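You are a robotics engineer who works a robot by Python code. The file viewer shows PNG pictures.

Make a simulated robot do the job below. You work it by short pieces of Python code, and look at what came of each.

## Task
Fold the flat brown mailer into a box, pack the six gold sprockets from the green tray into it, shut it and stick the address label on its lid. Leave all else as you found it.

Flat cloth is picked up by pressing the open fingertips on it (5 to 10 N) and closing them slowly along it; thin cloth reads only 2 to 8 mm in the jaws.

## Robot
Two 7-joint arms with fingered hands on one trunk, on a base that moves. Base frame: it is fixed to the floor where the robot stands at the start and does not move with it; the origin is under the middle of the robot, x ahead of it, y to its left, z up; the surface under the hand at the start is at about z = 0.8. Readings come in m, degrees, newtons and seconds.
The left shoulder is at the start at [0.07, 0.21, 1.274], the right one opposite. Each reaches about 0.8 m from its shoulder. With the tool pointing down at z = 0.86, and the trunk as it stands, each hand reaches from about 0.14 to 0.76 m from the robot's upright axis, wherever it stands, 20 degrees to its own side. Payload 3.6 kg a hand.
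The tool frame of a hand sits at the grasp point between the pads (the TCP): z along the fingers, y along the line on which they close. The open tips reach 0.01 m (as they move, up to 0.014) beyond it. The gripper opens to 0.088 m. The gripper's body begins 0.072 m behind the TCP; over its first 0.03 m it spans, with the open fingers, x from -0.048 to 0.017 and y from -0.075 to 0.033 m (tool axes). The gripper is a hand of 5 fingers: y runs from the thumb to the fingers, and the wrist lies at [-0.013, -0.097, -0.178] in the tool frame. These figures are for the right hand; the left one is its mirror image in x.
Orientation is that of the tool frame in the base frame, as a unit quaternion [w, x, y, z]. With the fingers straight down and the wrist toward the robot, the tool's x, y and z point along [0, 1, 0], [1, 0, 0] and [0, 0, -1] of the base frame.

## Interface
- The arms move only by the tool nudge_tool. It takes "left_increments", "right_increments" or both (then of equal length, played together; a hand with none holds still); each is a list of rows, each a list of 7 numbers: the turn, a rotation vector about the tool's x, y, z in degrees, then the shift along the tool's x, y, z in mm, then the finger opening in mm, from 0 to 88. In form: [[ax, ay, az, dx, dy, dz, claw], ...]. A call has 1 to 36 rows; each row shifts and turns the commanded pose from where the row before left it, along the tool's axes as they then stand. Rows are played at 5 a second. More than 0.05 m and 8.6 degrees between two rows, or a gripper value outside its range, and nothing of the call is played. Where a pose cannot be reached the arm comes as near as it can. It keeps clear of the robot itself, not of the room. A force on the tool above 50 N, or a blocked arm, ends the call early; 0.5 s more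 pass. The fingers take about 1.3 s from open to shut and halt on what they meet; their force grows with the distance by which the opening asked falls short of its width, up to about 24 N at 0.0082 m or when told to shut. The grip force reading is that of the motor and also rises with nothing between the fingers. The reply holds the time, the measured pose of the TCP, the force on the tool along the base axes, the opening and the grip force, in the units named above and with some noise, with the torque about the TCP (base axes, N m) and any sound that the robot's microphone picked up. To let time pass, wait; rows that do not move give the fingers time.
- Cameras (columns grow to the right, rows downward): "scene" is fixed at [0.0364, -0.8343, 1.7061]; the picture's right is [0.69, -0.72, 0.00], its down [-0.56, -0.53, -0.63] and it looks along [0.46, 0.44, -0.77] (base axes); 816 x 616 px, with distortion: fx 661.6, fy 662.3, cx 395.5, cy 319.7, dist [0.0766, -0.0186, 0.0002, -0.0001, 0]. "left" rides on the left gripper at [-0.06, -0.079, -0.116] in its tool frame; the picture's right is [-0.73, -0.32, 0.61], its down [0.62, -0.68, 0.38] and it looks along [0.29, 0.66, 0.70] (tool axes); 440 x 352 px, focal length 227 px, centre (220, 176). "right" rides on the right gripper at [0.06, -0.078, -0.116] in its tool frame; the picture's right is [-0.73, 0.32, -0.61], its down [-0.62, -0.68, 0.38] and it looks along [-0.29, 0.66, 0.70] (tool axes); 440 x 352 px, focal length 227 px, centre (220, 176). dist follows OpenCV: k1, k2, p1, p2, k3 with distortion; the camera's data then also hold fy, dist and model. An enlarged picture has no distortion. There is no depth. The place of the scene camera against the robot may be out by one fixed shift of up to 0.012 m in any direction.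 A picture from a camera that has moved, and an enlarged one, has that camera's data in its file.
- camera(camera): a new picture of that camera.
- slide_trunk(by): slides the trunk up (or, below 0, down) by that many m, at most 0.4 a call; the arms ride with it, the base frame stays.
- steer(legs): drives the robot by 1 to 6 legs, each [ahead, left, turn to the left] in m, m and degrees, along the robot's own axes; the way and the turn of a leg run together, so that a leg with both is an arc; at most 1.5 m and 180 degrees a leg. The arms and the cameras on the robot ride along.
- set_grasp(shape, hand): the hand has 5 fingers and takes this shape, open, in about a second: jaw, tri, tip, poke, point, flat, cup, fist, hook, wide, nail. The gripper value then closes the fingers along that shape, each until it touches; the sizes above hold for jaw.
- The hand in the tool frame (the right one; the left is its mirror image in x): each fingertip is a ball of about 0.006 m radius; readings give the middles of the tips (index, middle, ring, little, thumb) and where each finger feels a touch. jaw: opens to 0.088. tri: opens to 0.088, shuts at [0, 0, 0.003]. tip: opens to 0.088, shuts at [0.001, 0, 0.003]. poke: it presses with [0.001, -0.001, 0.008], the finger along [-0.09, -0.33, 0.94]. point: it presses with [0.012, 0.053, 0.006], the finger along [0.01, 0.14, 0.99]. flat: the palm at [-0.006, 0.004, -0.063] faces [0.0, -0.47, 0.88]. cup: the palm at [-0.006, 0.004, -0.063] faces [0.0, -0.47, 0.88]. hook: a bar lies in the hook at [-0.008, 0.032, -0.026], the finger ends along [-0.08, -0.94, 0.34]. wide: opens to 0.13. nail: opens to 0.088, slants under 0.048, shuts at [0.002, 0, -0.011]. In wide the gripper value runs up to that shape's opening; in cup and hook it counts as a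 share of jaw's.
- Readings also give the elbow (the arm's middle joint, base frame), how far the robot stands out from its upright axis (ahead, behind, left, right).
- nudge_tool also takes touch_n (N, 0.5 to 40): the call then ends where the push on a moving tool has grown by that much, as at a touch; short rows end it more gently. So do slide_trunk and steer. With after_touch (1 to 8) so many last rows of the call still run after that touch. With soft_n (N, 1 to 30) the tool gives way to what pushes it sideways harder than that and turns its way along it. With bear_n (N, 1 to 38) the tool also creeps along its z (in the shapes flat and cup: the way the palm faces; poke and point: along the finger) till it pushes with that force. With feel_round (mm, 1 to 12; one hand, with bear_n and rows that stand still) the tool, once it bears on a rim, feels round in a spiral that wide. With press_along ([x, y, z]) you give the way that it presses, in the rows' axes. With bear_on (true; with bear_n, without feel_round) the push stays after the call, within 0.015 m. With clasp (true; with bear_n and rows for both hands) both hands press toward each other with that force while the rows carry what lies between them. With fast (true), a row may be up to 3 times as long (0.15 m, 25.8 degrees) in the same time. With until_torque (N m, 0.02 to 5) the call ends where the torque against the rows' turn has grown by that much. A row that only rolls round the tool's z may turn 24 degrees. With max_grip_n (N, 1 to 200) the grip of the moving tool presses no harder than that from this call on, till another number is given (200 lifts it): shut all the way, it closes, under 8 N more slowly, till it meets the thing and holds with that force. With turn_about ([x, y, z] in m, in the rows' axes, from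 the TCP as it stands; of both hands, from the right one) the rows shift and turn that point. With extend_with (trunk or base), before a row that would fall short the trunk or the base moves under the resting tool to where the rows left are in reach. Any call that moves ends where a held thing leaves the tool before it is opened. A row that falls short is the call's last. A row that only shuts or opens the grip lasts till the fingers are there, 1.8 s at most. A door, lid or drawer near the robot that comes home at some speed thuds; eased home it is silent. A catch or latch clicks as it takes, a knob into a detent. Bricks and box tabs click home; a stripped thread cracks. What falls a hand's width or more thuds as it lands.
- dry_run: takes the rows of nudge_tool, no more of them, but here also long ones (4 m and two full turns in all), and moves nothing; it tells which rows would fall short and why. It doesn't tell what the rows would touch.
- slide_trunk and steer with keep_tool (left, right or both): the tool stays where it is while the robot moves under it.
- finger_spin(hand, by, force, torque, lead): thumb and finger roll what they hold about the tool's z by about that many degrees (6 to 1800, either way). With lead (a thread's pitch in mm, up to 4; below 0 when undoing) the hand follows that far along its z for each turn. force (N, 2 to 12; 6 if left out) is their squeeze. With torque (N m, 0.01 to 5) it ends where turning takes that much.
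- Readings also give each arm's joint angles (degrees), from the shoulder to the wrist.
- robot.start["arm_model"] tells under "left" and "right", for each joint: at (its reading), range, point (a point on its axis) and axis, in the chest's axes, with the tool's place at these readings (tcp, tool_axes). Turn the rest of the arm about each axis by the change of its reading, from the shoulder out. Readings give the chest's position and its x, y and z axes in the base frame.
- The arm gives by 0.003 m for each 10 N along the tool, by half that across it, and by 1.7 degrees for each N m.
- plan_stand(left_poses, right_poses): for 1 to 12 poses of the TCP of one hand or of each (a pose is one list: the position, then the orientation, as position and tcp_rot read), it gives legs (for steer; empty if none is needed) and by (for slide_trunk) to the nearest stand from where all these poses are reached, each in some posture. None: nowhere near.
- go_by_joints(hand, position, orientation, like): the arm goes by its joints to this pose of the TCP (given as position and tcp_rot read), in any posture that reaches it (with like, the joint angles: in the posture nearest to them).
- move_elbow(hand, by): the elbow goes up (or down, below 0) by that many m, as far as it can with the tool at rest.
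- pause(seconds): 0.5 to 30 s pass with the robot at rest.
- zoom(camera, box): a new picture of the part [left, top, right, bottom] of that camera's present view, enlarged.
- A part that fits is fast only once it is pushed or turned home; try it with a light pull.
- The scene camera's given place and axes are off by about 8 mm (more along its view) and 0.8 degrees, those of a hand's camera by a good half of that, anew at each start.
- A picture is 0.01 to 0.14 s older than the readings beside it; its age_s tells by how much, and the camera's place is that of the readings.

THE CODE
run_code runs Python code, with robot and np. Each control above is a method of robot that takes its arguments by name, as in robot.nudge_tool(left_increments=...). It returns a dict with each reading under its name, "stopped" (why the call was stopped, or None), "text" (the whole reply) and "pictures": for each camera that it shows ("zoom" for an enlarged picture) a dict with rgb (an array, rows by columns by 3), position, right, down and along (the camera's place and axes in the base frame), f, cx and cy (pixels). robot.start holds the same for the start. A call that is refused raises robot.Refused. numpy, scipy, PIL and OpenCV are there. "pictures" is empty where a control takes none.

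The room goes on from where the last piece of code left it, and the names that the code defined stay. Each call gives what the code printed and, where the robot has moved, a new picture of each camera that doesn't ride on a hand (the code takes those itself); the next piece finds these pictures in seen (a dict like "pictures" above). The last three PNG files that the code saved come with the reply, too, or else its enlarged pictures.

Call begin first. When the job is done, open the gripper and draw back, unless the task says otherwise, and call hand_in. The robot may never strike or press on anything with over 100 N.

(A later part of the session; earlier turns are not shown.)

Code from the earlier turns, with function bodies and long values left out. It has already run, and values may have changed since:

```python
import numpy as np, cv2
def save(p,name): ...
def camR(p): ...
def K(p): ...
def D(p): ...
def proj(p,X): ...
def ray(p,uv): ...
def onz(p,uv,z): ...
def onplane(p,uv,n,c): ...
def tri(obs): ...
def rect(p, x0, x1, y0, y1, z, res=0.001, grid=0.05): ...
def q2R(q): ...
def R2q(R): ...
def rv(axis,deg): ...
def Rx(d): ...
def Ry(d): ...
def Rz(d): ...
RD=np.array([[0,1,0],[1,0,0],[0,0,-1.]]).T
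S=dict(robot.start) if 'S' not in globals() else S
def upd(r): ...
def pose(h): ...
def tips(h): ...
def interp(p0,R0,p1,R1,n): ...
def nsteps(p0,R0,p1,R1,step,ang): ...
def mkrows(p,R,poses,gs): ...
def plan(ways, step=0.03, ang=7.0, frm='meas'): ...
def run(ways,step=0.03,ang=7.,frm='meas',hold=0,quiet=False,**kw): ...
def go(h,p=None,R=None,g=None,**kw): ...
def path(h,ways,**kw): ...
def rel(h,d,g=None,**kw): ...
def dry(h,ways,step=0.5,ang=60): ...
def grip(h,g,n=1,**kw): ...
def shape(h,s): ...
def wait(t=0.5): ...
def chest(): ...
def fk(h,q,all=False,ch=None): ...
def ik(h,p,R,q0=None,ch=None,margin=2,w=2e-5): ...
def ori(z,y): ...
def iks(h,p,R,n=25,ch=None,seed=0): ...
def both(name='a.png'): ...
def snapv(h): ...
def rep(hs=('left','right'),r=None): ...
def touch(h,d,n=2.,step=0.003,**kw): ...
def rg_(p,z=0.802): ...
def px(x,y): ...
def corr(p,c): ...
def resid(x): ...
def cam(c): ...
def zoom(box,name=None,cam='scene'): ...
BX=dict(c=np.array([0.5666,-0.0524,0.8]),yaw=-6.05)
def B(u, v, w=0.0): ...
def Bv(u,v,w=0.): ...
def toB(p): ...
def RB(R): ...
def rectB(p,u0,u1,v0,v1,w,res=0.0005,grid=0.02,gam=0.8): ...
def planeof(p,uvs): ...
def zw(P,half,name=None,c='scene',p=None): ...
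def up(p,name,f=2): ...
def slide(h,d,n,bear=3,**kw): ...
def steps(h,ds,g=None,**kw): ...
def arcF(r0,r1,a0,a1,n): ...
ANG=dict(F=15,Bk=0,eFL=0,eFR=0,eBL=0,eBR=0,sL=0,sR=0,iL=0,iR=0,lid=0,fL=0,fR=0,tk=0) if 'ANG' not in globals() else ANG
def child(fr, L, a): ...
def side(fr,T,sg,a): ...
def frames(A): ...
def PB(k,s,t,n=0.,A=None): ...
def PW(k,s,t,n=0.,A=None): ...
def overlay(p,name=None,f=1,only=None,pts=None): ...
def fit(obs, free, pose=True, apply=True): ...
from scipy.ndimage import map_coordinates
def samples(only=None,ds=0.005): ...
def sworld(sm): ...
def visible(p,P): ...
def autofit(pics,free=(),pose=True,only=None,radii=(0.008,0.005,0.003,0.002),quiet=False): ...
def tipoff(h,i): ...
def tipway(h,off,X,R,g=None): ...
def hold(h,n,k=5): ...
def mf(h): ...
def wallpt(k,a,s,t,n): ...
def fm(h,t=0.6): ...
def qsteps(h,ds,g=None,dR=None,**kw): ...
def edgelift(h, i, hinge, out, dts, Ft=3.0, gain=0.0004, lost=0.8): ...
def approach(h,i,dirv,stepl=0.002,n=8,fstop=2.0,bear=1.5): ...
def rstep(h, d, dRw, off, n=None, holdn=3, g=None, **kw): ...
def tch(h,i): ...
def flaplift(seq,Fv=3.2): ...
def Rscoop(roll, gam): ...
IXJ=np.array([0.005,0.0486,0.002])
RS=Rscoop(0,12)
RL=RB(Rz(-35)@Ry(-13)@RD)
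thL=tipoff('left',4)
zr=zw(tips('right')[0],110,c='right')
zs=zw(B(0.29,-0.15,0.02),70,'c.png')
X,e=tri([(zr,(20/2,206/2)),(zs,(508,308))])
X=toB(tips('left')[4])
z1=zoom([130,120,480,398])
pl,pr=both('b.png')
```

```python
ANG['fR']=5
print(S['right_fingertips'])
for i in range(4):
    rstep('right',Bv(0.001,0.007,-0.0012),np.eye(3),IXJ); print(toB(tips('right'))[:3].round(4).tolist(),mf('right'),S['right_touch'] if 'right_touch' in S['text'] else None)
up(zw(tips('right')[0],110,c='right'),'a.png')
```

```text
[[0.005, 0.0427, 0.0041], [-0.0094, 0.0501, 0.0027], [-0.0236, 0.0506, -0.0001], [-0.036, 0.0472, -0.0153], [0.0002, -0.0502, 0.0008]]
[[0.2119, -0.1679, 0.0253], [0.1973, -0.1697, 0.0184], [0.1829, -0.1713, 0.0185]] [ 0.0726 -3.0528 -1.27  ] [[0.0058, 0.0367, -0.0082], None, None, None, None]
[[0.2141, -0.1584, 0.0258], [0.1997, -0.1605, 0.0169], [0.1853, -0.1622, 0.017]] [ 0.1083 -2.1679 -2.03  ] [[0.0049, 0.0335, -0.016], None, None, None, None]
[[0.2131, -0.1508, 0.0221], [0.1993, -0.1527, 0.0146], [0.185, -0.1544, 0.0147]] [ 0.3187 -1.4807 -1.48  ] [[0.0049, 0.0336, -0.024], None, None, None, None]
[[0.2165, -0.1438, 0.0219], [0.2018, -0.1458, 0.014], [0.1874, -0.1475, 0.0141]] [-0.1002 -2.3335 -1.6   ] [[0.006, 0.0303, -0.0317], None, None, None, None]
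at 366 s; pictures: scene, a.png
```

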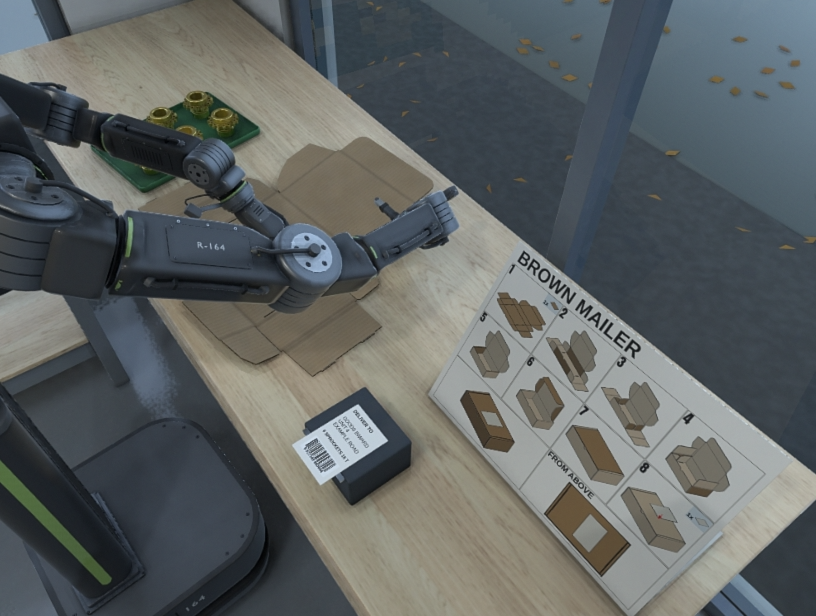

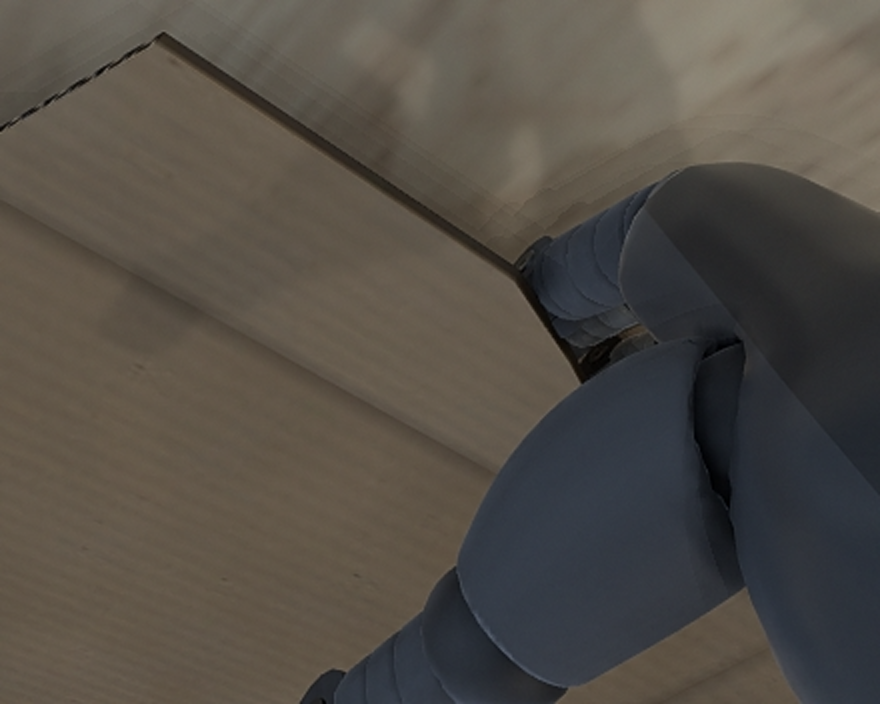

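```python
def Rscoop(roll,gam):
    R=ori([0,1,0],[0,0,-1]); return RB(Ry(-roll)@Rx(-gam)@R)
IX2=np.array([0.005,0.0427,0.004])
def backway(a,ro,gm,r=0.130,v=-0.140):
    return tipway('right',IX2,B(0.085+r*np.cos(np.radians(a)),v,0.001+r*np.sin(np.radians(a))),Rscoop(ro,gm))
w=[backway(a,ro,gm) for a,ro,gm in [(14,3,7),(20,9,2),(27,16,-1),(35,24,-2),(43,32,-2)]]
dry('right',w,0.1,25)
path('right',w,step=0.005,ang=3,hold=3); print(toB(tips('right'))[:3].round(4).tolist(),mf('right'))
z1=zoom([130,60,480,358]); pl,pr=both('b.png'); ANG.update(Bk=40,lid=5,fR=10)
autofit([z1,pl],['Bk','lid'],radii=(0.015,0.01,0.006,0.003,0.002)); overlay(z1,'a.png',1.5)
```

```text
every row is in reach
right fingertips at the last pose, as now bent (base frame): [[0.678, -0.191, 0.891], [0.671, -0.191, 0.876], [0.659, -0.194, 0.868], [0.645, -0.209, 0.863], [0.625, -0.194, 0.965]]
R p [ 0.651  -0.1945  0.924 ] F [2.9, -3.5, -2.4] op 0.086 gf 0.1 J [ 37  40 -47  74 112 -52  66]
   stop: None | left_mean force: [-1.28, 4.08, 18.73] ; left_touch: [-, [0.0073, 0.0476, 0.0102], -, -, [-0.0036, -0.0492, 0.0092]] ; right_mean force: [2.32, -2.12, -1.95] ; right_touch: [[0.0029, 0.04, 0.0051], -, [-0.0235, 0.0462, 0.0021], -, -]
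[[0.1795, -0.1388, 0.0887], [0.1711, -0.1404, 0.0767], [0.1611, -0.1438, 0.069]] [ 2.4683 -1.9453 -1.95  ]
fit n 378 med 0.91 moved [0.5 1.7] 0.49 c [ 0.5102 -0.0374  0.8   ] yaw -3.69 {'Bk': 39.8, 'lid': 5.1}
at 371 s; pictures: scene, b.png, a.png
```

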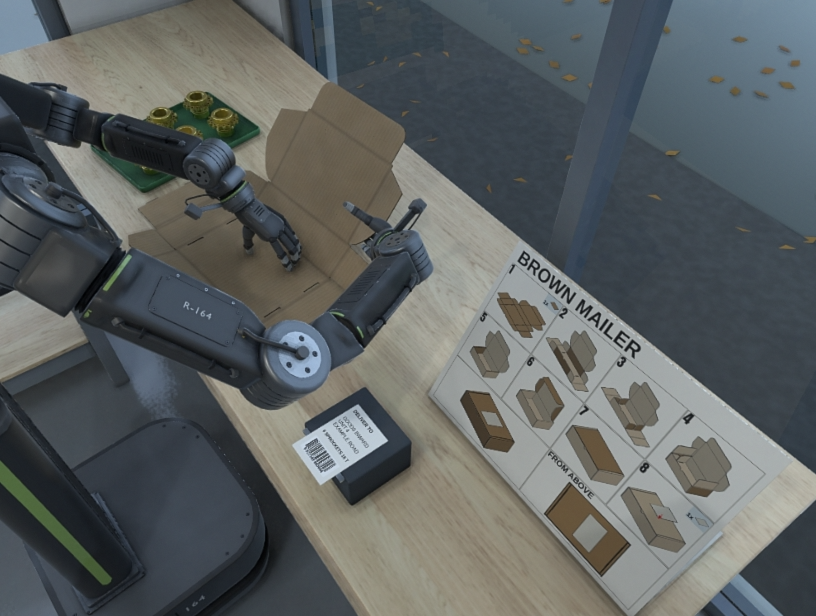

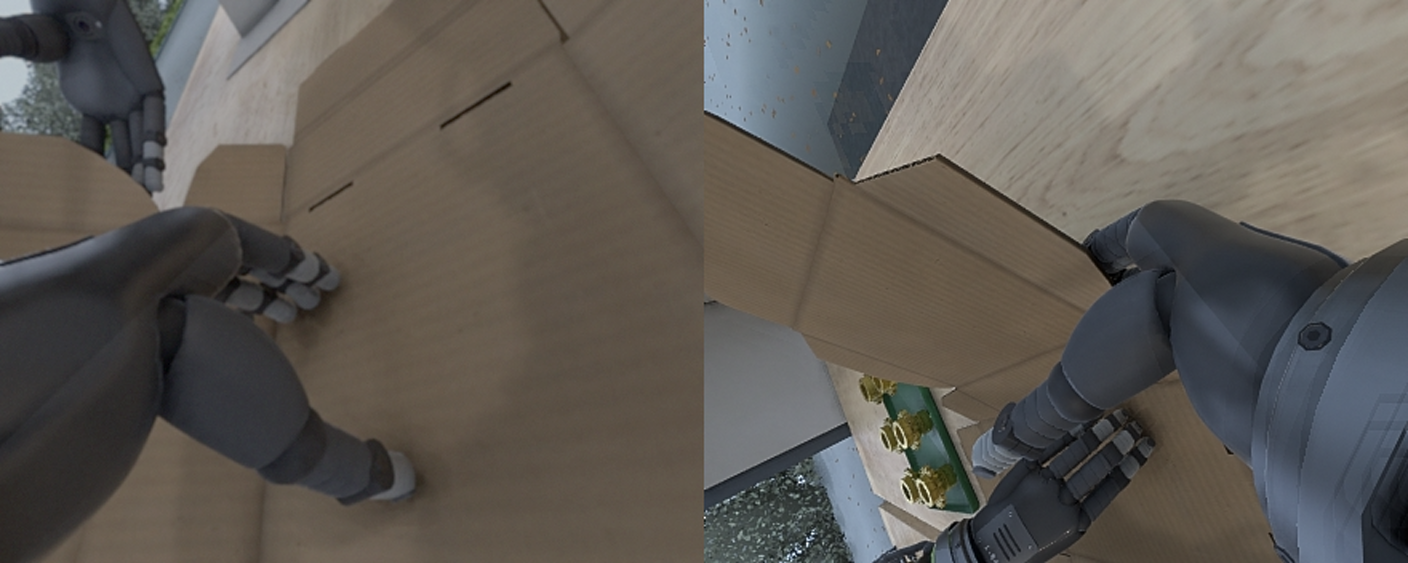

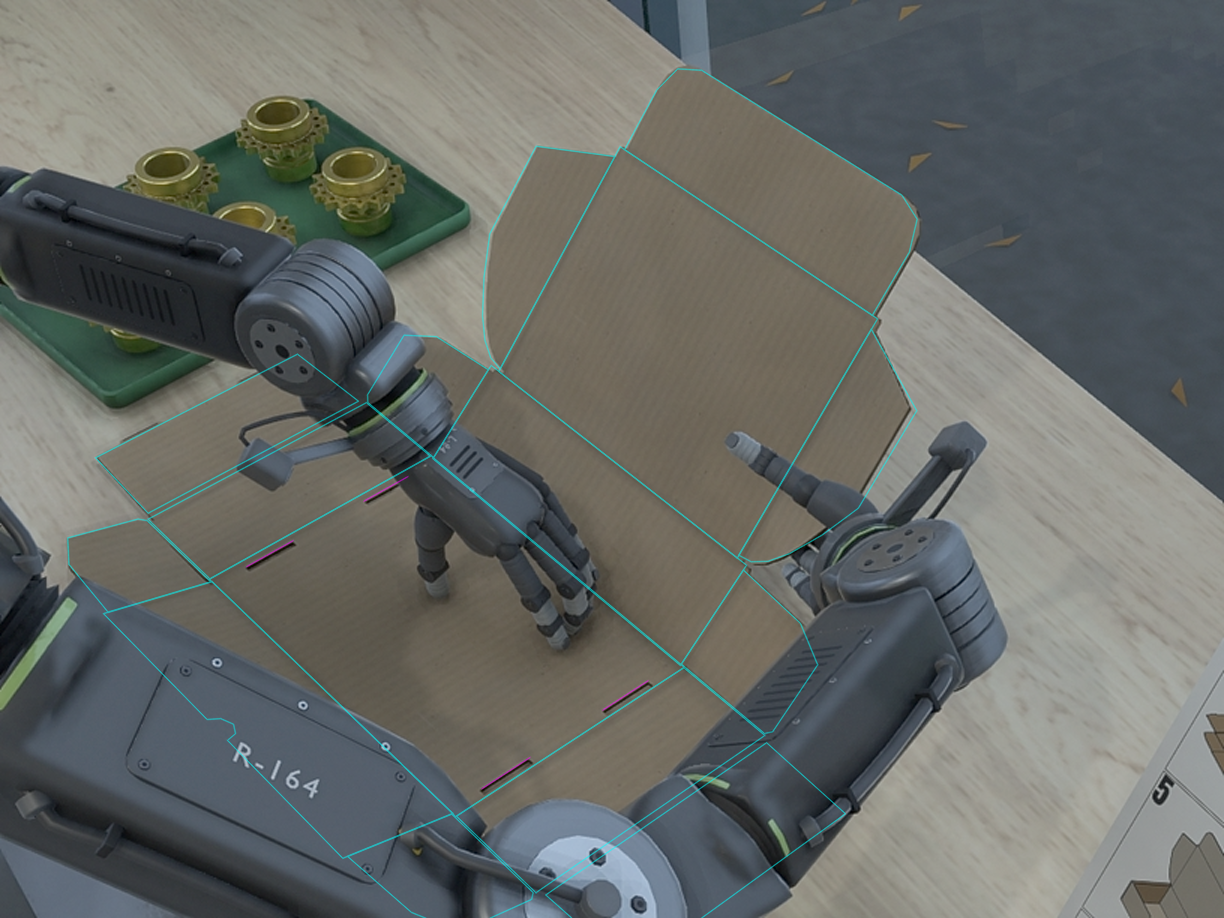

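```python
w=[backway(a,ro,gm,0.127,-0.136) for a,ro,gm in [(50,39,-2),(58,47,-2),(66,55,-1),(73,62,0)]]
path('right',w,step=0.005,ang=3,hold=3); print(toB(tips('right'))[:3].round(4).tolist(),mf('right'))
z1=zoom([130,60,480,358]); ANG.update(Bk=70,lid=5,fR=10)
autofit([z1,cam('left')],['Bk','lid'],radii=(0.015,0.01,0.006,0.003,0.002)); overlay(z1,'a.png',1.2)
for a in (66,59,52,45,38,32):
    path('right',[backway(a,a-11,-1,0.127,-0.136)],step=0.005,ang=3,hold=3,quiet=True); print(a,mf('right'),'touch' if 'right_touch' in S['text'] else '')
z1=zoom([130,60,480,358]); ANG.update(Bk=42,lid=0,fR=5)
autofit([z1,cam('left'),cam('right')],['Bk','lid','fR'],radii=(0.015,0.01,0.006,0.003,0.002)); overlay(z1,'b.png',1.2)
```

```text
R p [ 0.5823 -0.1835  0.938 ] F [0.9, -0.9, 0.3] op 0.0853 gf 0.1 J [ 13  46 -32  97 114 -33  38]
   stop: None | left_mean force: [-1.33, 3.15, 18.8] ; left_touch: [-, [0.0066, 0.048, 0.0092], -, -, [-0.0034, -0.0492, 0.0085]] ; right_mean force: [2.12, -1.03, -0.36] ; right_touch: [[0.0038, 0.0391, 0.0053], -, -, -, -]
[[0.1223, -0.1373, 0.1217], [0.1212, -0.1386, 0.1062], [0.1163, -0.142, 0.0946]] [ 2.1818 -0.8916 -0.36  ]
fit n 487 med 0.55 moved [-1.3  0.1] -0.07 c [ 0.5089 -0.0372  0.8   ] yaw -3.76 {'Bk': 70.7, 'lid': 5.7}
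66 [ 1.4509 -0.5762 -0.8   ] touch
59 [ 1.2562 -0.3585 -0.61  ] touch
52 [ 0.5307 -0.1455 -1.14  ] touch
45 [ 0.3257 -0.2292 -0.4   ] touch
38 [ 0.0869 -0.2549 -0.03  ] 
32 [ 0.0471 -0.1071 -0.31  ] 
fit n 457 med 0.97 moved [ 0.7 -2.1] 0.04 c [ 0.5094 -0.0393  0.8   ] yaw -3.72 {'Bk': 38.9, 'lid': -2.0, 'fR': 5.8}
at 387 s; pictures: scene, a.png, b.png
```

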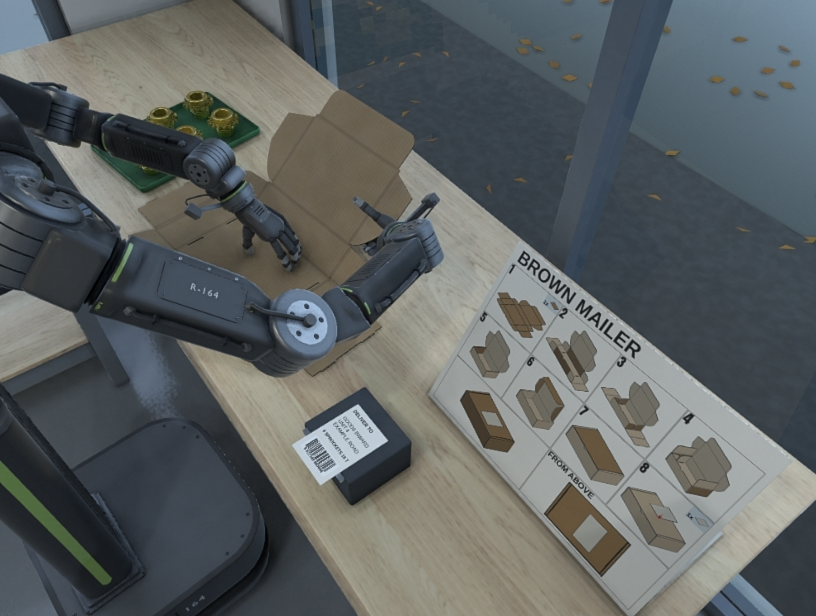

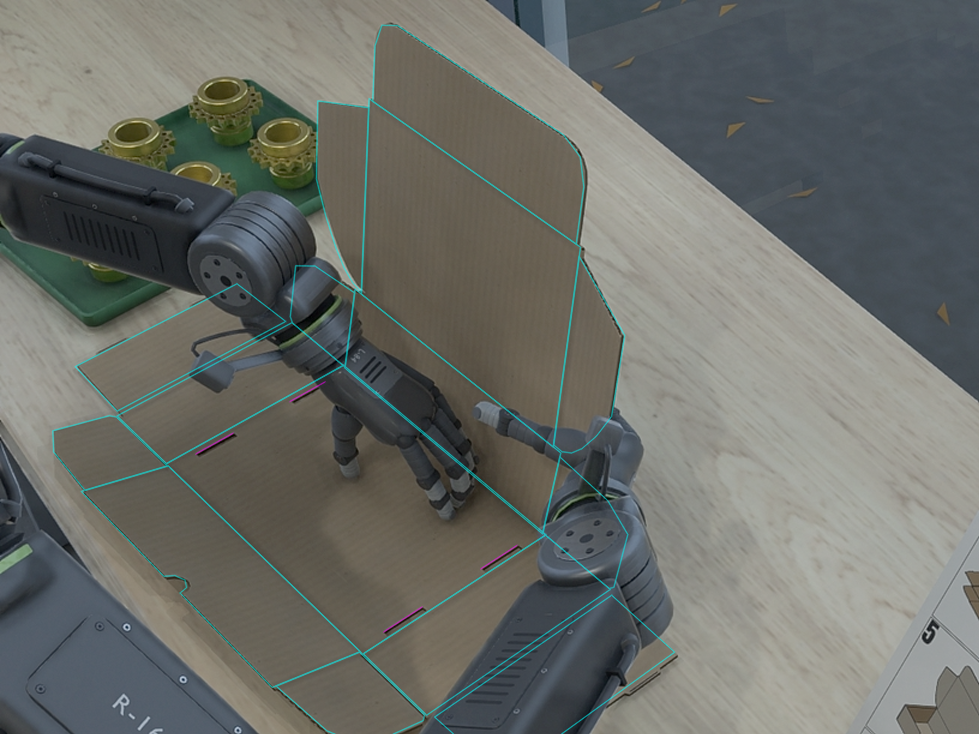

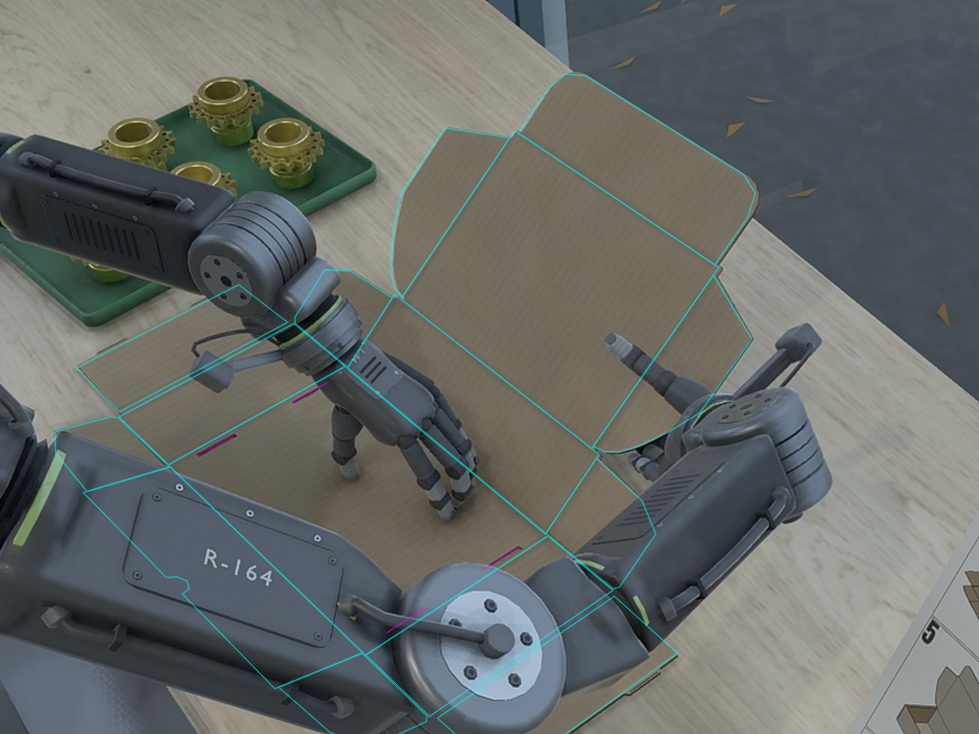

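```python
rel('left',Bv(-0.03,0.01,0.05),quiet=True); shape('left','poke')
RL=RB(Rz(-30)@Ry(-20)@RD); pkL=tipoff('left',0); print(pkL)
w=[tipway('left',pkL,B(-0.012,-0.02,0.025),RL)]; dry('left',w,0.05,15); path('left',w,quiet=True)
touch('left',(0,0,-0.03),3,step=0.002,quiet=True); hold('left',16,8); print(toB(tips('left')))
def Rscoop(roll,gam,dl=0):
    R=ori([0,1,0],[0,0,-1]); return RB(Rx(-dl)@Ry(-roll)@Rx(-gam)@R)
def backway(a,ro,gm,dl=0,r=0.127,v=-0.136):
    return tipway('right',IX2,B(0.085+r*np.cos(np.radians(a)),v,0.001+r*np.sin(np.radians(a))),Rscoop(ro,gm,dl))
def bw(a): return backway(a,np.interp(a,[30,80,130],[19,69,110]),-1,np.interp(a,[60,120],[0,22]))
dry('right',[bw(a) for a in range(40,135,10)],0.1,25)
```

```text
[-0.0009  0.0058  0.0042]
every row is in reach
left fingertips at the last pose, as now bent (base frame): [[0.495, -0.06, 0.825], [0.482, -0.04, 0.859], [0.484, -0.026, 0.865], [0.488, -0.015, 0.869], [0.476, -0.058, 0.857]]
L p [ 0.4898 -0.055   0.8093] F [-1.0, 0.5, 15.1] op 0.0002 gf 0.0 J [  0  24 -53 115 -21 -47  43]
   stop: None | left_mean force: [-1.33, 0.12, 14.19] ; left_touch: [[-0.0034, 0.0032, 0.0073], -, -, -, -] ; right_mean force: [-0.13, 0.1, 0.01]
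[[-0.0183 -0.019   0.0062]
 [-0.0292 -0.002   0.0462]
 [-0.0264  0.0121  0.0503]
 [-0.0241  0.0245  0.0545]
 [-0.0325 -0.0137  0.0402]]
every row is in reach
right fingertips at the last pose, as now bent (base frame): [[0.51, -0.176, 0.901], [0.515, -0.18, 0.888], [0.52, -0.189, 0.878], [0.52, -0.209, 0.871], [0.417, -0.188, 0.866]]
at 399 s; pictures: scene
```

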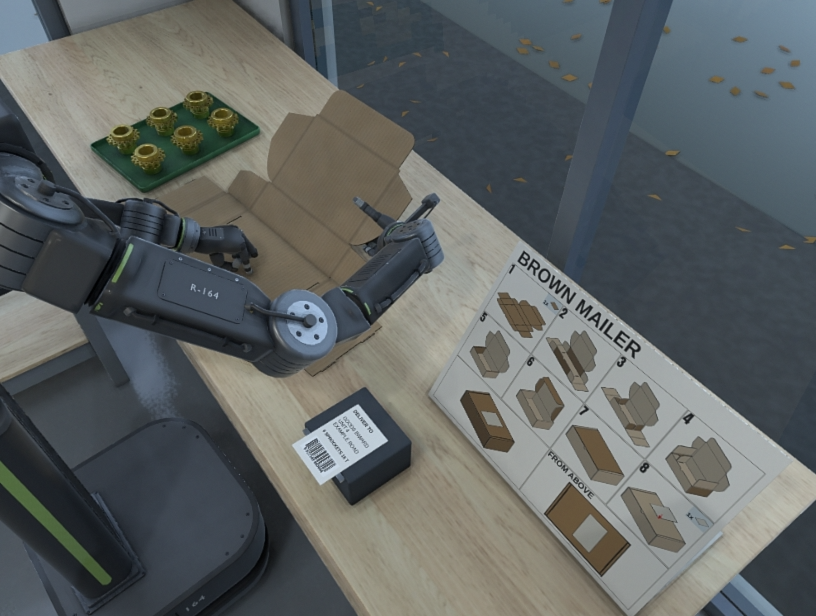

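```python
def fitshow(free,box=(130,40,480,358),cams=('left','right'),name='a.png',f=1.3,radii=(0.015,0.01,0.006,0.003,0.002),only=None,pose=True):
    z=zoom(box); P=[z]+[cam(c) for c in cams]; autofit(P,free,radii=radii,only=only,pose=pose); 
    if name: overlay(z,name,f)
    return P
path('right',[bw(a) for a in np.arange(36,91,6)],step=0.006,ang=4,hold=3); print(mf('right'))
path('right',[bw(a) for a in np.arange(95,118,4.5)],step=0.005,ang=3,hold=3,frm='cmd'); print(mf('right'),toB(tips('right'))[:3].round(4).tolist())
ANG.update(Bk=115,lid=5,fR=8); fitshow(['Bk','lid'],cams=())
path('right',[bw(a) for a in np.arange(112,74,-6)],step=0.006,ang=4,hold=3,frm='cmd'); print(mf('right'))
ANG.update(Bk=85,lid=0,fR=4); P=fitshow(['Bk','lid','fR'],name='b.png')
```

```text
R p [ 0.5419 -0.1817  0.9316] F [1.6, 0.5, 0.6] op 0.0848 gf 0.1 J [  4  49 -28 106 111 -28  22]
   stop: None | left_mean force: [-5.16, 3.44, 14.36] ; left_touch: [[-0.0032, 0.0058, 0.0098], -, -, -, -] ; right_mean force: [1.48, -0.36, 0.0] ; right_touch: [[0.0034, 0.0387, 0.0053], -, -, -, -]
[ 1.5002 -0.2632  0.    ]
R p [ 0.4838 -0.1825  0.9038] F [1.3, -0.1, 0.8] op 0.0856 gf 0.0 J [-14  41 -13 108 116 -35 -17]
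   stop: None | left_mean force: [-4.09, 3.66, 16.15] ; left_touch: [[-0.0029, 0.0061, 0.0098], -, -, -, -] ; right_mean force: [1.22, -0.8, 1.37] ; right_touch: [-, [-0.011, 0.046, 0.0051], [-0.0241, 0.0476, 0.0021], -, -]
[ 1.2693 -0.7192  1.37  ] [[0.0321, -0.1372, 0.116], [0.0355, -0.1405, 0.1023], [0.0391, -0.1492, 0.0905]]
fit n 321 med 0.75 moved [-1.2  0.5] 0.39 c [ 0.5082 -0.0387  0.8   ] yaw -3.33 {'Bk': 119.9, 'lid': -1.6}
R p [ 0.5754 -0.1819  0.9371] F [0.2, -0.3, -0.1] op 0.0853 gf 0.0 J [ 14  48 -34 100 109 -32  39]
   stop: None | left_mean force: [-4.08, 3.44, 16.33] ; left_touch: [[-0.0028, 0.0056, 0.0089], -, -, -, -] ; right_mean force: [0.05, -0.06, 0.02]
[ 0.0534 -0.057   0.02  ]
fit n 647 med 0.68 moved [2.1 2.4] -0.79 c [ 0.5104 -0.0365  0.8   ] yaw -4.12 {'Bk': 82.0, 'lid': -2.1, 'fR': 3.8}
at 416 s; pictures: scene, a.png, b.png
```

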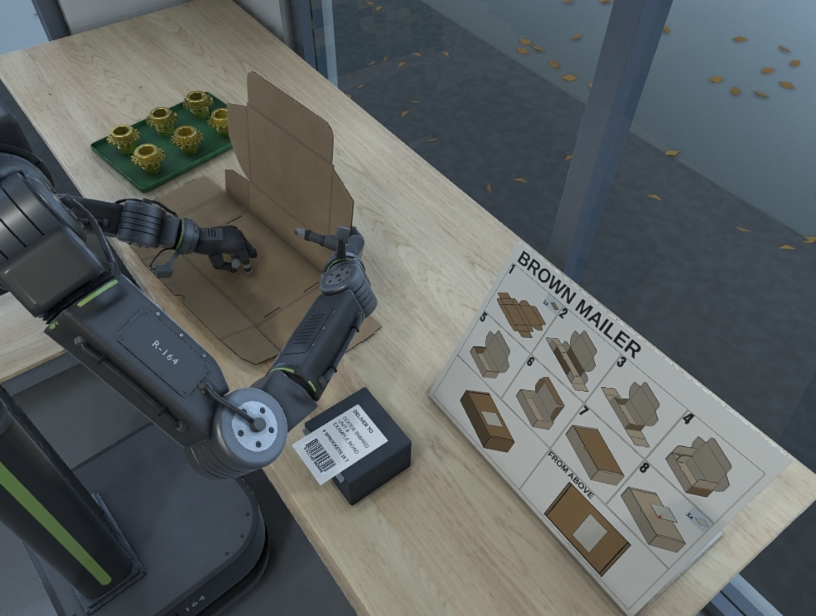

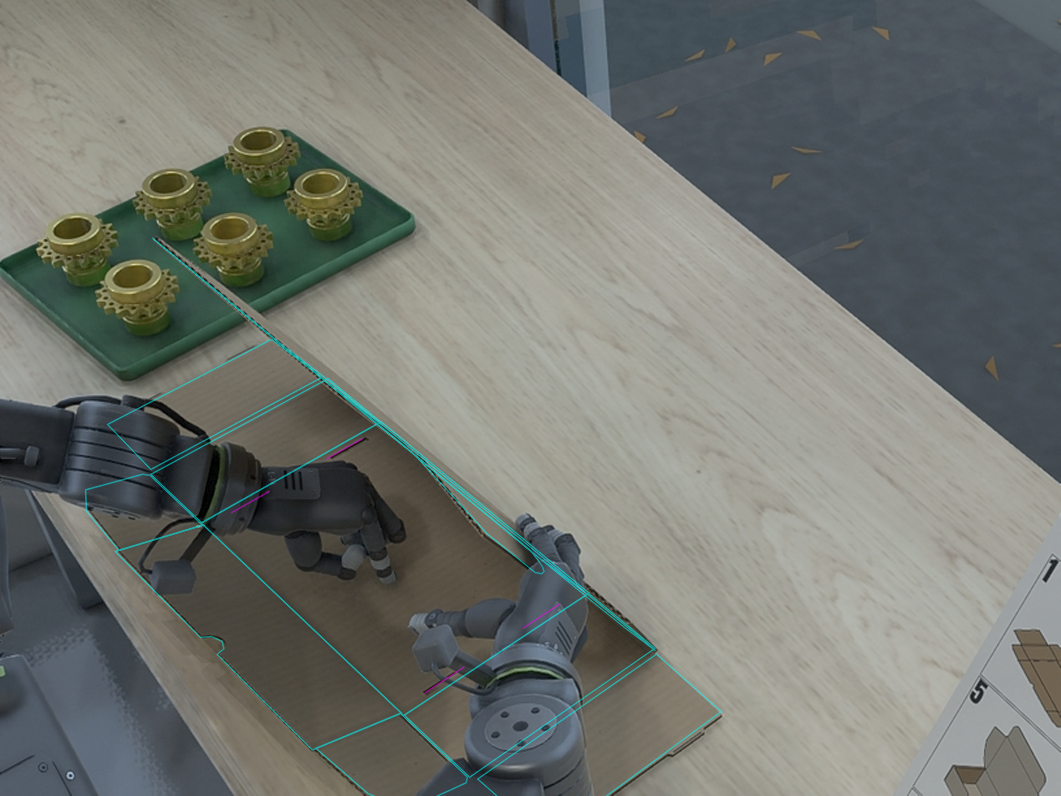

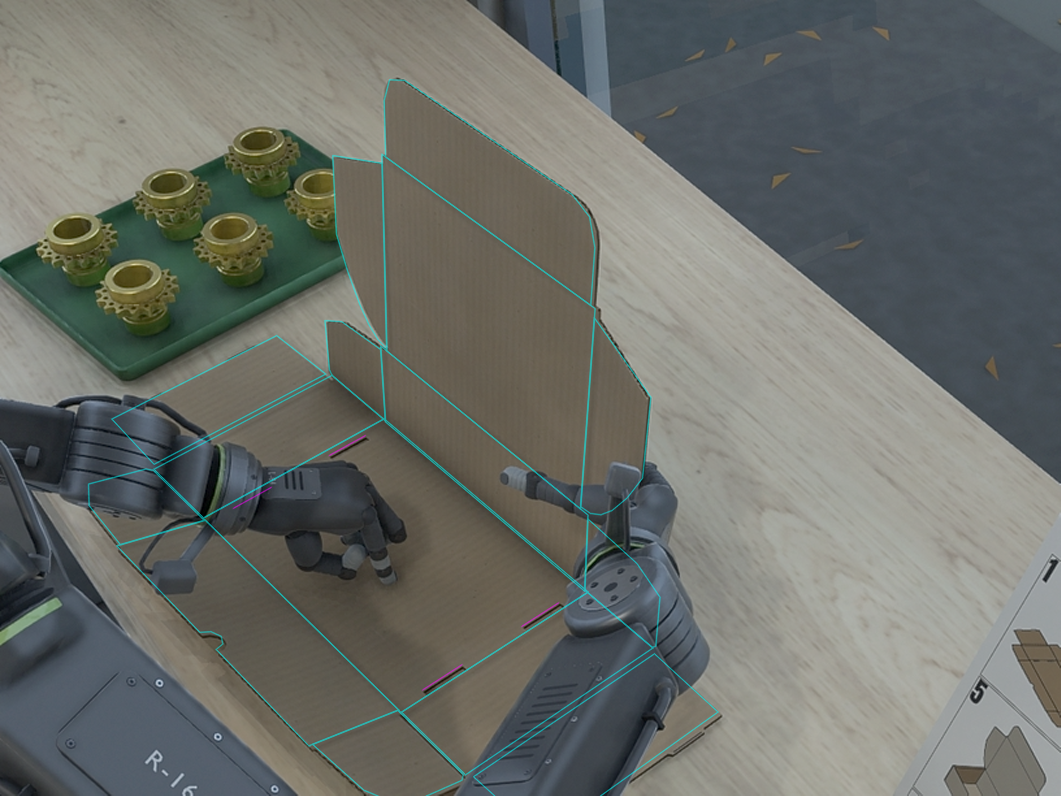

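```python
path('right',[bw(a) for a in list(np.arange(82,125,5))+[127]],step=0.005,ang=3,hold=4); print(mf('right'),toB(tips('right'))[:3].round(4).tolist())
path('right',[bw(a) for a in np.arange(121,78,-6)],step=0.006,ang=4,hold=3,frm='cmd'); print(mf('right'))
ANG.update(Bk=89); P=fitshow(['Bk','lid','fR'],cams=(),name='b.png'); autofit([cam('right'),P[0]],['Bk','lid','fR'])
```

```text
R p [ 0.4698 -0.181   0.8892] F [2.6, -1.1, 1.4] op 0.0876 gf 0.0 J [-17  36  -9 105 119 -42 -32]
   stop: None | left_mean force: [-3.42, 3.43, 16.14] ; left_touch: [[-0.0032, 0.0059, 0.0085], -, -, -, -] ; right_mean force: [1.4, -0.78, 0.86] ; right_touch: [-, -, [-0.0242, 0.0473, 0.0012], -, -]
[ 1.4524 -0.6774  0.86  ] [[0.0153, -0.1374, 0.1064], [0.0203, -0.1407, 0.0936], [0.0239, -0.1486, 0.082]]
R p [ 0.5664 -0.1811  0.9373] F [-0.5, -0.4, 0.0] op 0.0876 gf 0.1 J [ 11  49 -33 102 109 -30  36]
   stop: None | left_mean force: [-3.72, 2.78, 16.47] ; left_touch: [[-0.0029, 0.0061, 0.0087], -, -, -, -] ; right_mean force: [-0.04, 0.16, -0.17]
[-0.0514  0.1567 -0.17  ]
fit n 308 med 0.98 moved [-1.4 -0.5] -0.13 c [ 0.509  -0.0369  0.8   ] yaw -4.25 {'Bk': 94.9, 'lid': -9.6, 'fR': -16.8}
fit n 426 med 0.98 moved [0.9 1.1] -0.25 c [ 0.51   -0.0359  0.8   ] yaw -4.50 {'Bk': 97.6, 'lid': -12.9, 'fR': -20.1}
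at 430 s; pictures: scene, b.png
```

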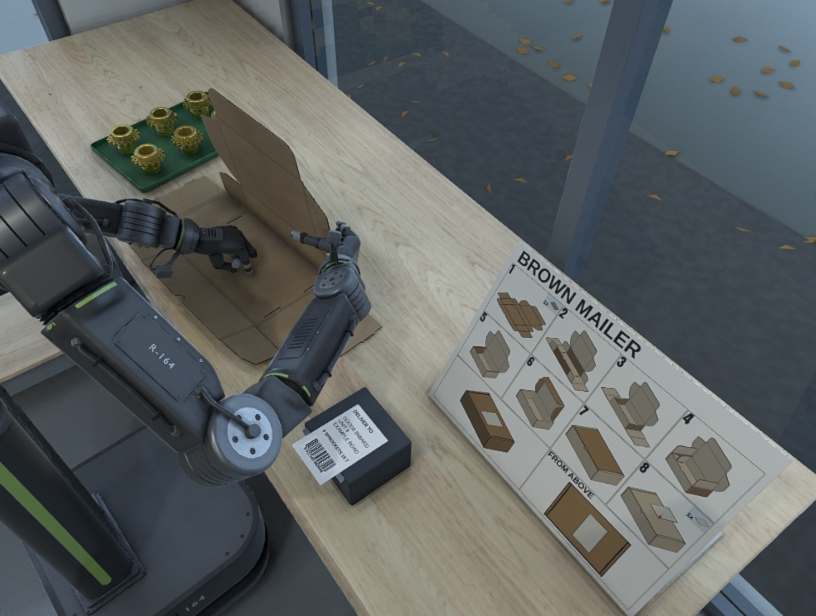

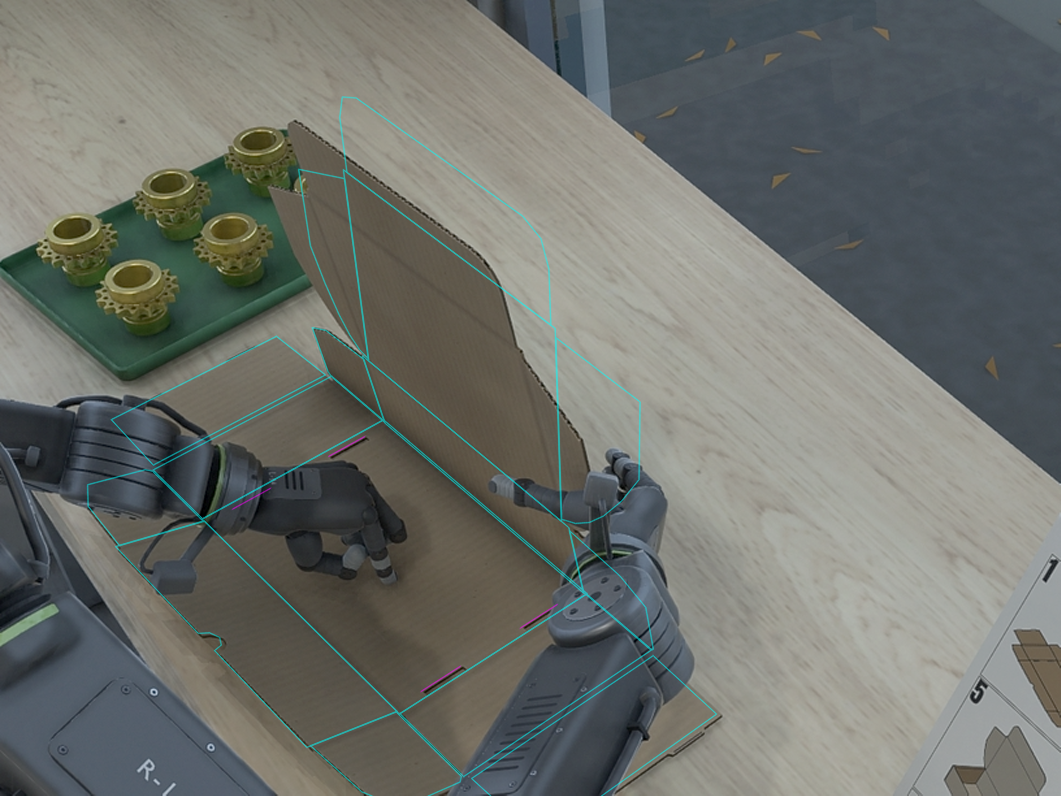

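```python
ANG.update(Bk=98,lid=0,fR=4); P=fitshow(['Bk','lid'],cams=('right',),name='a.png'); overlay(P[1],'b.png',2)
```

```text
fit n 541 med 0.89 moved [ 0.4 -0.2] 0.3 c [ 0.5104 -0.0361  0.8   ] yaw -4.21 {'Bk': 97.7, 'lid': -2.2}
at 430 s; pictures: a.png, b.png
```

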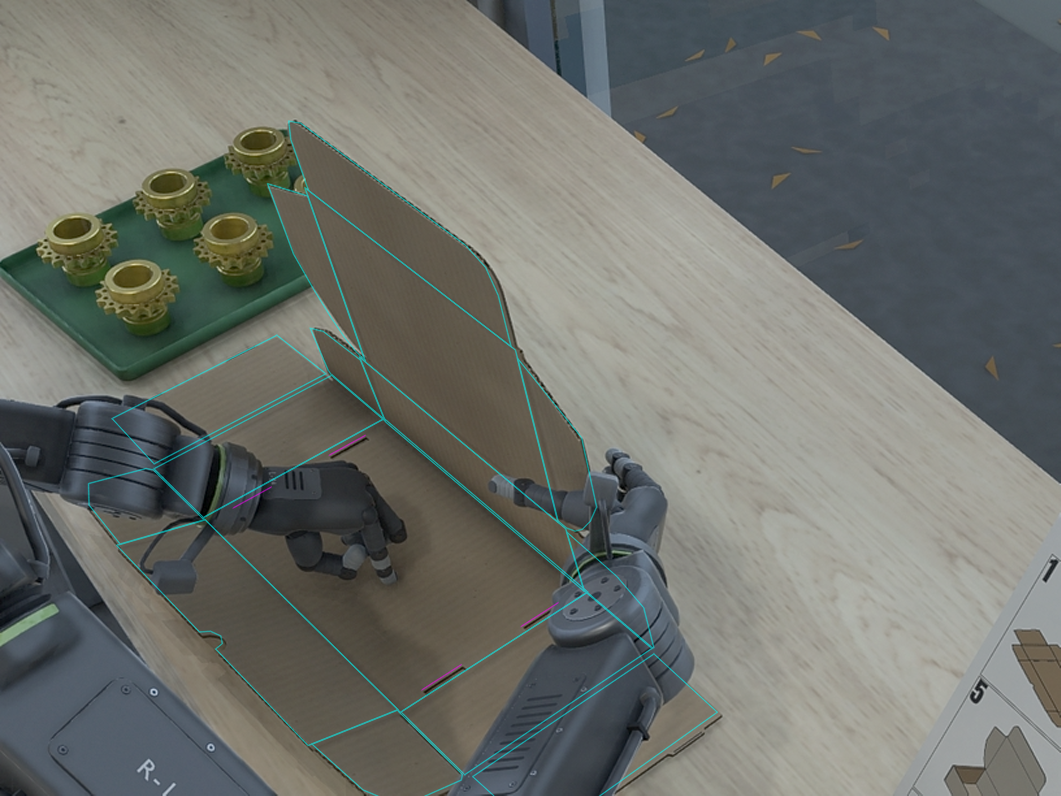

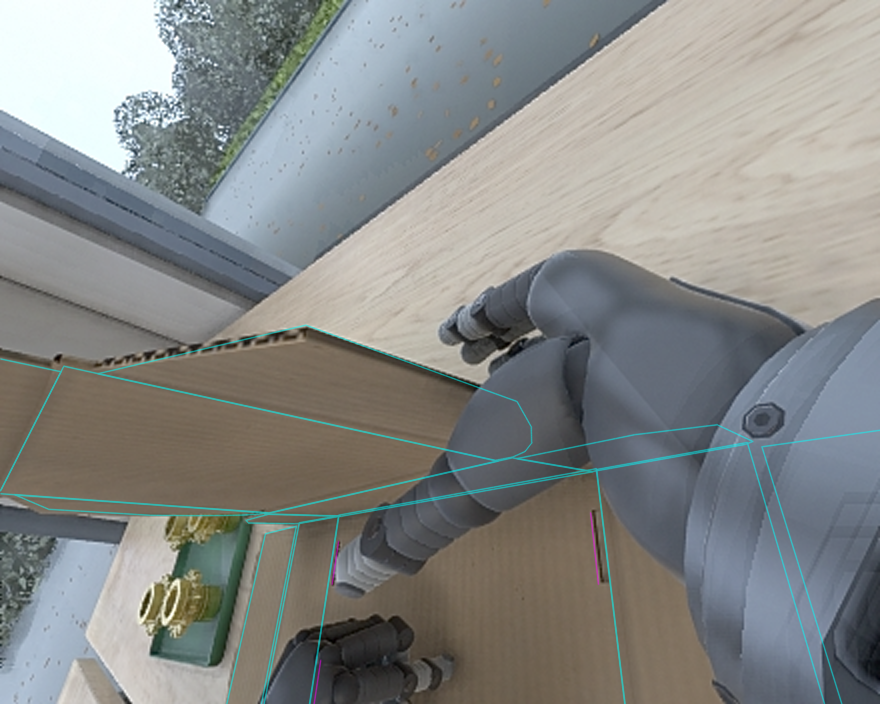

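```python
TJ=np.array([0.0,-0.05,0.001]); RS=Rscoop(88,12,15)
def thway(a,r=0.145,v=-0.152): return tipway('right',TJ,B(0.085+r*np.cos(np.radians(a))-0.007,v,0.001+r*np.sin(np.radians(a))),RS)
path('right',[thway(108)],step=0.01,quiet=True)
path('right',[thway(a) for a in (100,95,90,86,83)],step=0.004,hold=4,frm='cmd'); print(mf('right'))
path('right',[thway(a) for a in (90,100,106)],step=0.005,hold=2,frm='cmd',quiet=True)
ANG.update(Bk=93); P=fitshow(['Bk','lid'],cams=('right',),name='a.png')
```

```text
R p [ 0.6425 -0.2094  0.9479] F [0.3, -0.9, 0.3] op 0.0876 gf 0.0 J [ 15  40 -29  94 103 -21  17]
   stop: None | left_mean force: [-3.34, 2.5, 16.43] ; left_touch: [[-0.0034, 0.0059, 0.0094], -, -, -, -] ; right_mean force: [0.13, 0.24, -0.26]
[ 0.112   0.2489 -0.26  ]
fit n 490 med 0.57 moved [ 1.  -1.4] 0.41 c [ 0.5113 -0.0376  0.8   ] yaw -3.80 {'Bk': 80.0, 'lid': 17.0}
at 440 s; pictures: scene, a.png
```

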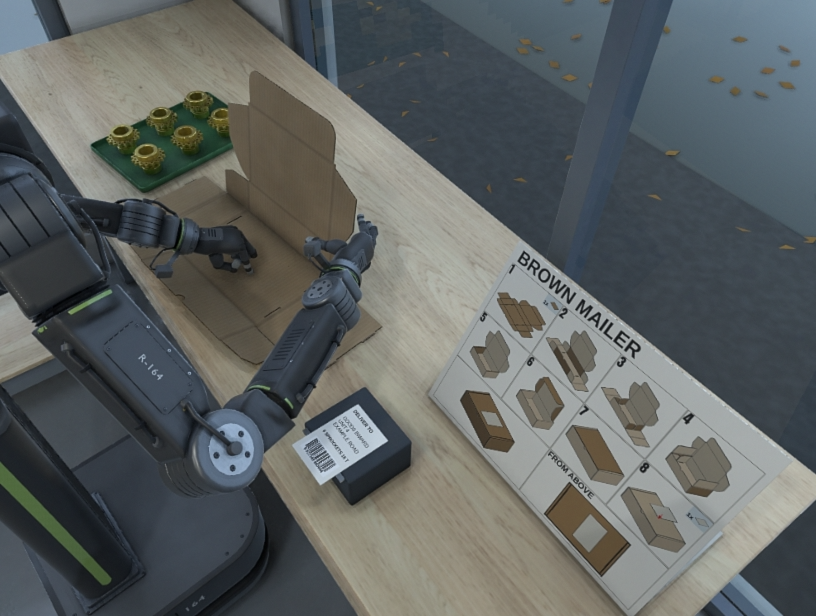

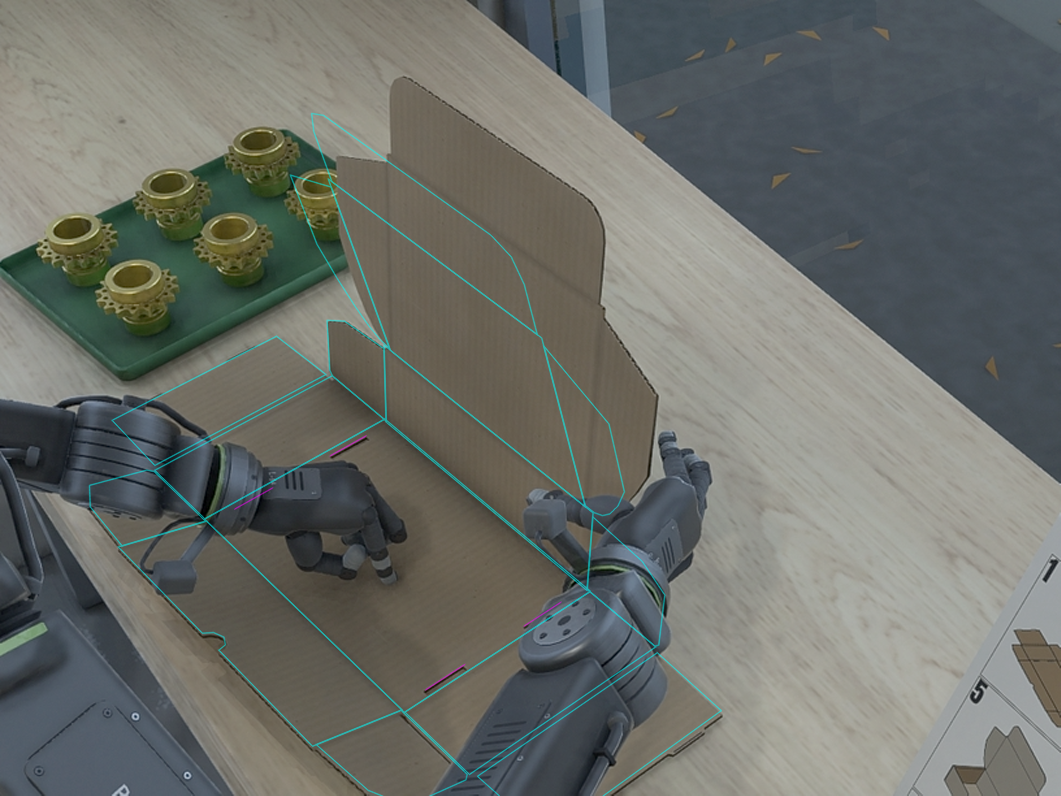

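```python
def score(pics,only=None,sig=1.5):
    sm=samples(only); P,T=sworld(sm); tot=0
    for p in pics:
        if '_g' not in p:
            rgb=np.asarray(p['rgb']).astype(np.float32); g=cv2.GaussianBlur(np.log(rgb.mean(2)+12),(0,0),sig)
            b=cv2.GaussianBlur(rgb,(0,0),2); bad=((b[...,0]-b[...,2])<0.03*b[...,0]).astype(np.uint8); bad=cv2.erode(bad,np.ones((7,7)))
            gx=cv2.Sobel(g,cv2.CV_32F,1,0)/8; gy=cv2.Sobel(g,cv2.CV_32F,0,1)/8; p['_g']=(gx,gy,bad)
        gx,gy,bad=p['_g']; uv=proj(p,P); H,W=gx.shape; dep=(P-p['position'])@p['along']
        ok=(dep>0.04)&(uv[:,0]>4)&(uv[:,0]<W-5)&(uv[:,1]>4)&(uv[:,1]<H-5)
        t=proj(p,P+T*0.001)-uv; t/=np.linalg.norm(t,axis=1)[:,None]+1e-9; n=np.c_[-t[:,1],t[:,0]][ok]; best=0
        for o in (-2.5,0,2.5):
            q=uv[ok]+o*n; a=map_coordinates(gx,[q[:,1],q[:,0]],order=1); b=map_coordinates(gy,[q[:,1],q[:,0]],order=1)
            best=np.maximum(best,np.clip(abs(a*n[:,0]+b*n[:,1])-abs(-a*n[:,1]+b*n[:,0]),0,0.03))
        tot+=np.sum(best)
    return tot
def scan(pics,k,vals,only=None):
    sc=[]
    for v in vals: ANG[k]=float(v); sc.append(score(pics,only))
    ANG[k]=float(vals[int(np.argmax(sc))]); return ANG[k]
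def fitlid(name='a.png',cams=(),box=(130,40,480,358),extra=()):
    z=zoom(box); P=[z]+[cam(c) for c in cams]; scan(P,'Bk',np.arange(60,125,1.0),['Bk','lid','tk','fL','fR']); autofit(P,['Bk','lid',*extra],radii=(0.006,0.004,0.002))
    if name: overlay(z,name,1.3)
    return P
ANG.update(lid=-2,fR=3); fitlid(None); wait(10); fitlid(None)
path('right',[bw(72)],step=0.01,quiet=True)
for a in (80,85,89,92):
    path('right',[bw(a)],step=0.003,hold=4,quiet=True); print(a,mf('right'),'right_touch' in S['text']); fitlid(None)
path('right',[bw(80)],step=0.003,hold=4,quiet=True); fitlid()
```

```text
fit n 381 med 0.55 moved [-1.2  0.1] -0.12 c [ 0.5102 -0.0374  0.8   ] yaw -3.92 {'Bk': 80.5, 'lid': -1.5}
fit n 379 med 0.58 moved [ 0. -0.] -0.01 c [ 0.5102 -0.0375  0.8   ] yaw -3.93 {'Bk': 80.5, 'lid': -1.5}
80 [-0.0822 -0.1159  0.05  ] False
fit n 379 med 0.69 moved [-0.6  0.3] -0.1 c [ 0.5096 -0.0371  0.8   ] yaw -4.03 {'Bk': 86.1, 'lid': -1.3}
85 [-0.0604 -0.5656 -0.04  ] False
fit n 359 med 0.81 moved [-0.6  0. ] -0.06 c [ 0.509 -0.037  0.8  ] yaw -4.10 {'Bk': 90.2, 'lid': -1.1}
89 [ 0.1233 -0.0413 -0.55  ] False
fit n 363 med 0.91 moved [ 0.4 -0.7] 0.24 c [ 0.5094 -0.0377  0.8   ] yaw -3.86 {'Bk': 93.9, 'lid': -0.6}
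92 [ 0.1438 -0.2008 -0.24  ] False
fit n 373 med 0.91 moved [0.2 0.2] -0.03 c [ 0.5096 -0.0376  0.8   ] yaw -3.89 {'Bk': 95.8, 'lid': -1.3}
fit n 369 med 0.61 moved [-0.6  0.6] -0.27 c [ 0.5091 -0.037   0.8   ] yaw -4.16 {'Bk': 95.1, 'lid': -1.9}
at 461 s; pictures: scene, a.png
```

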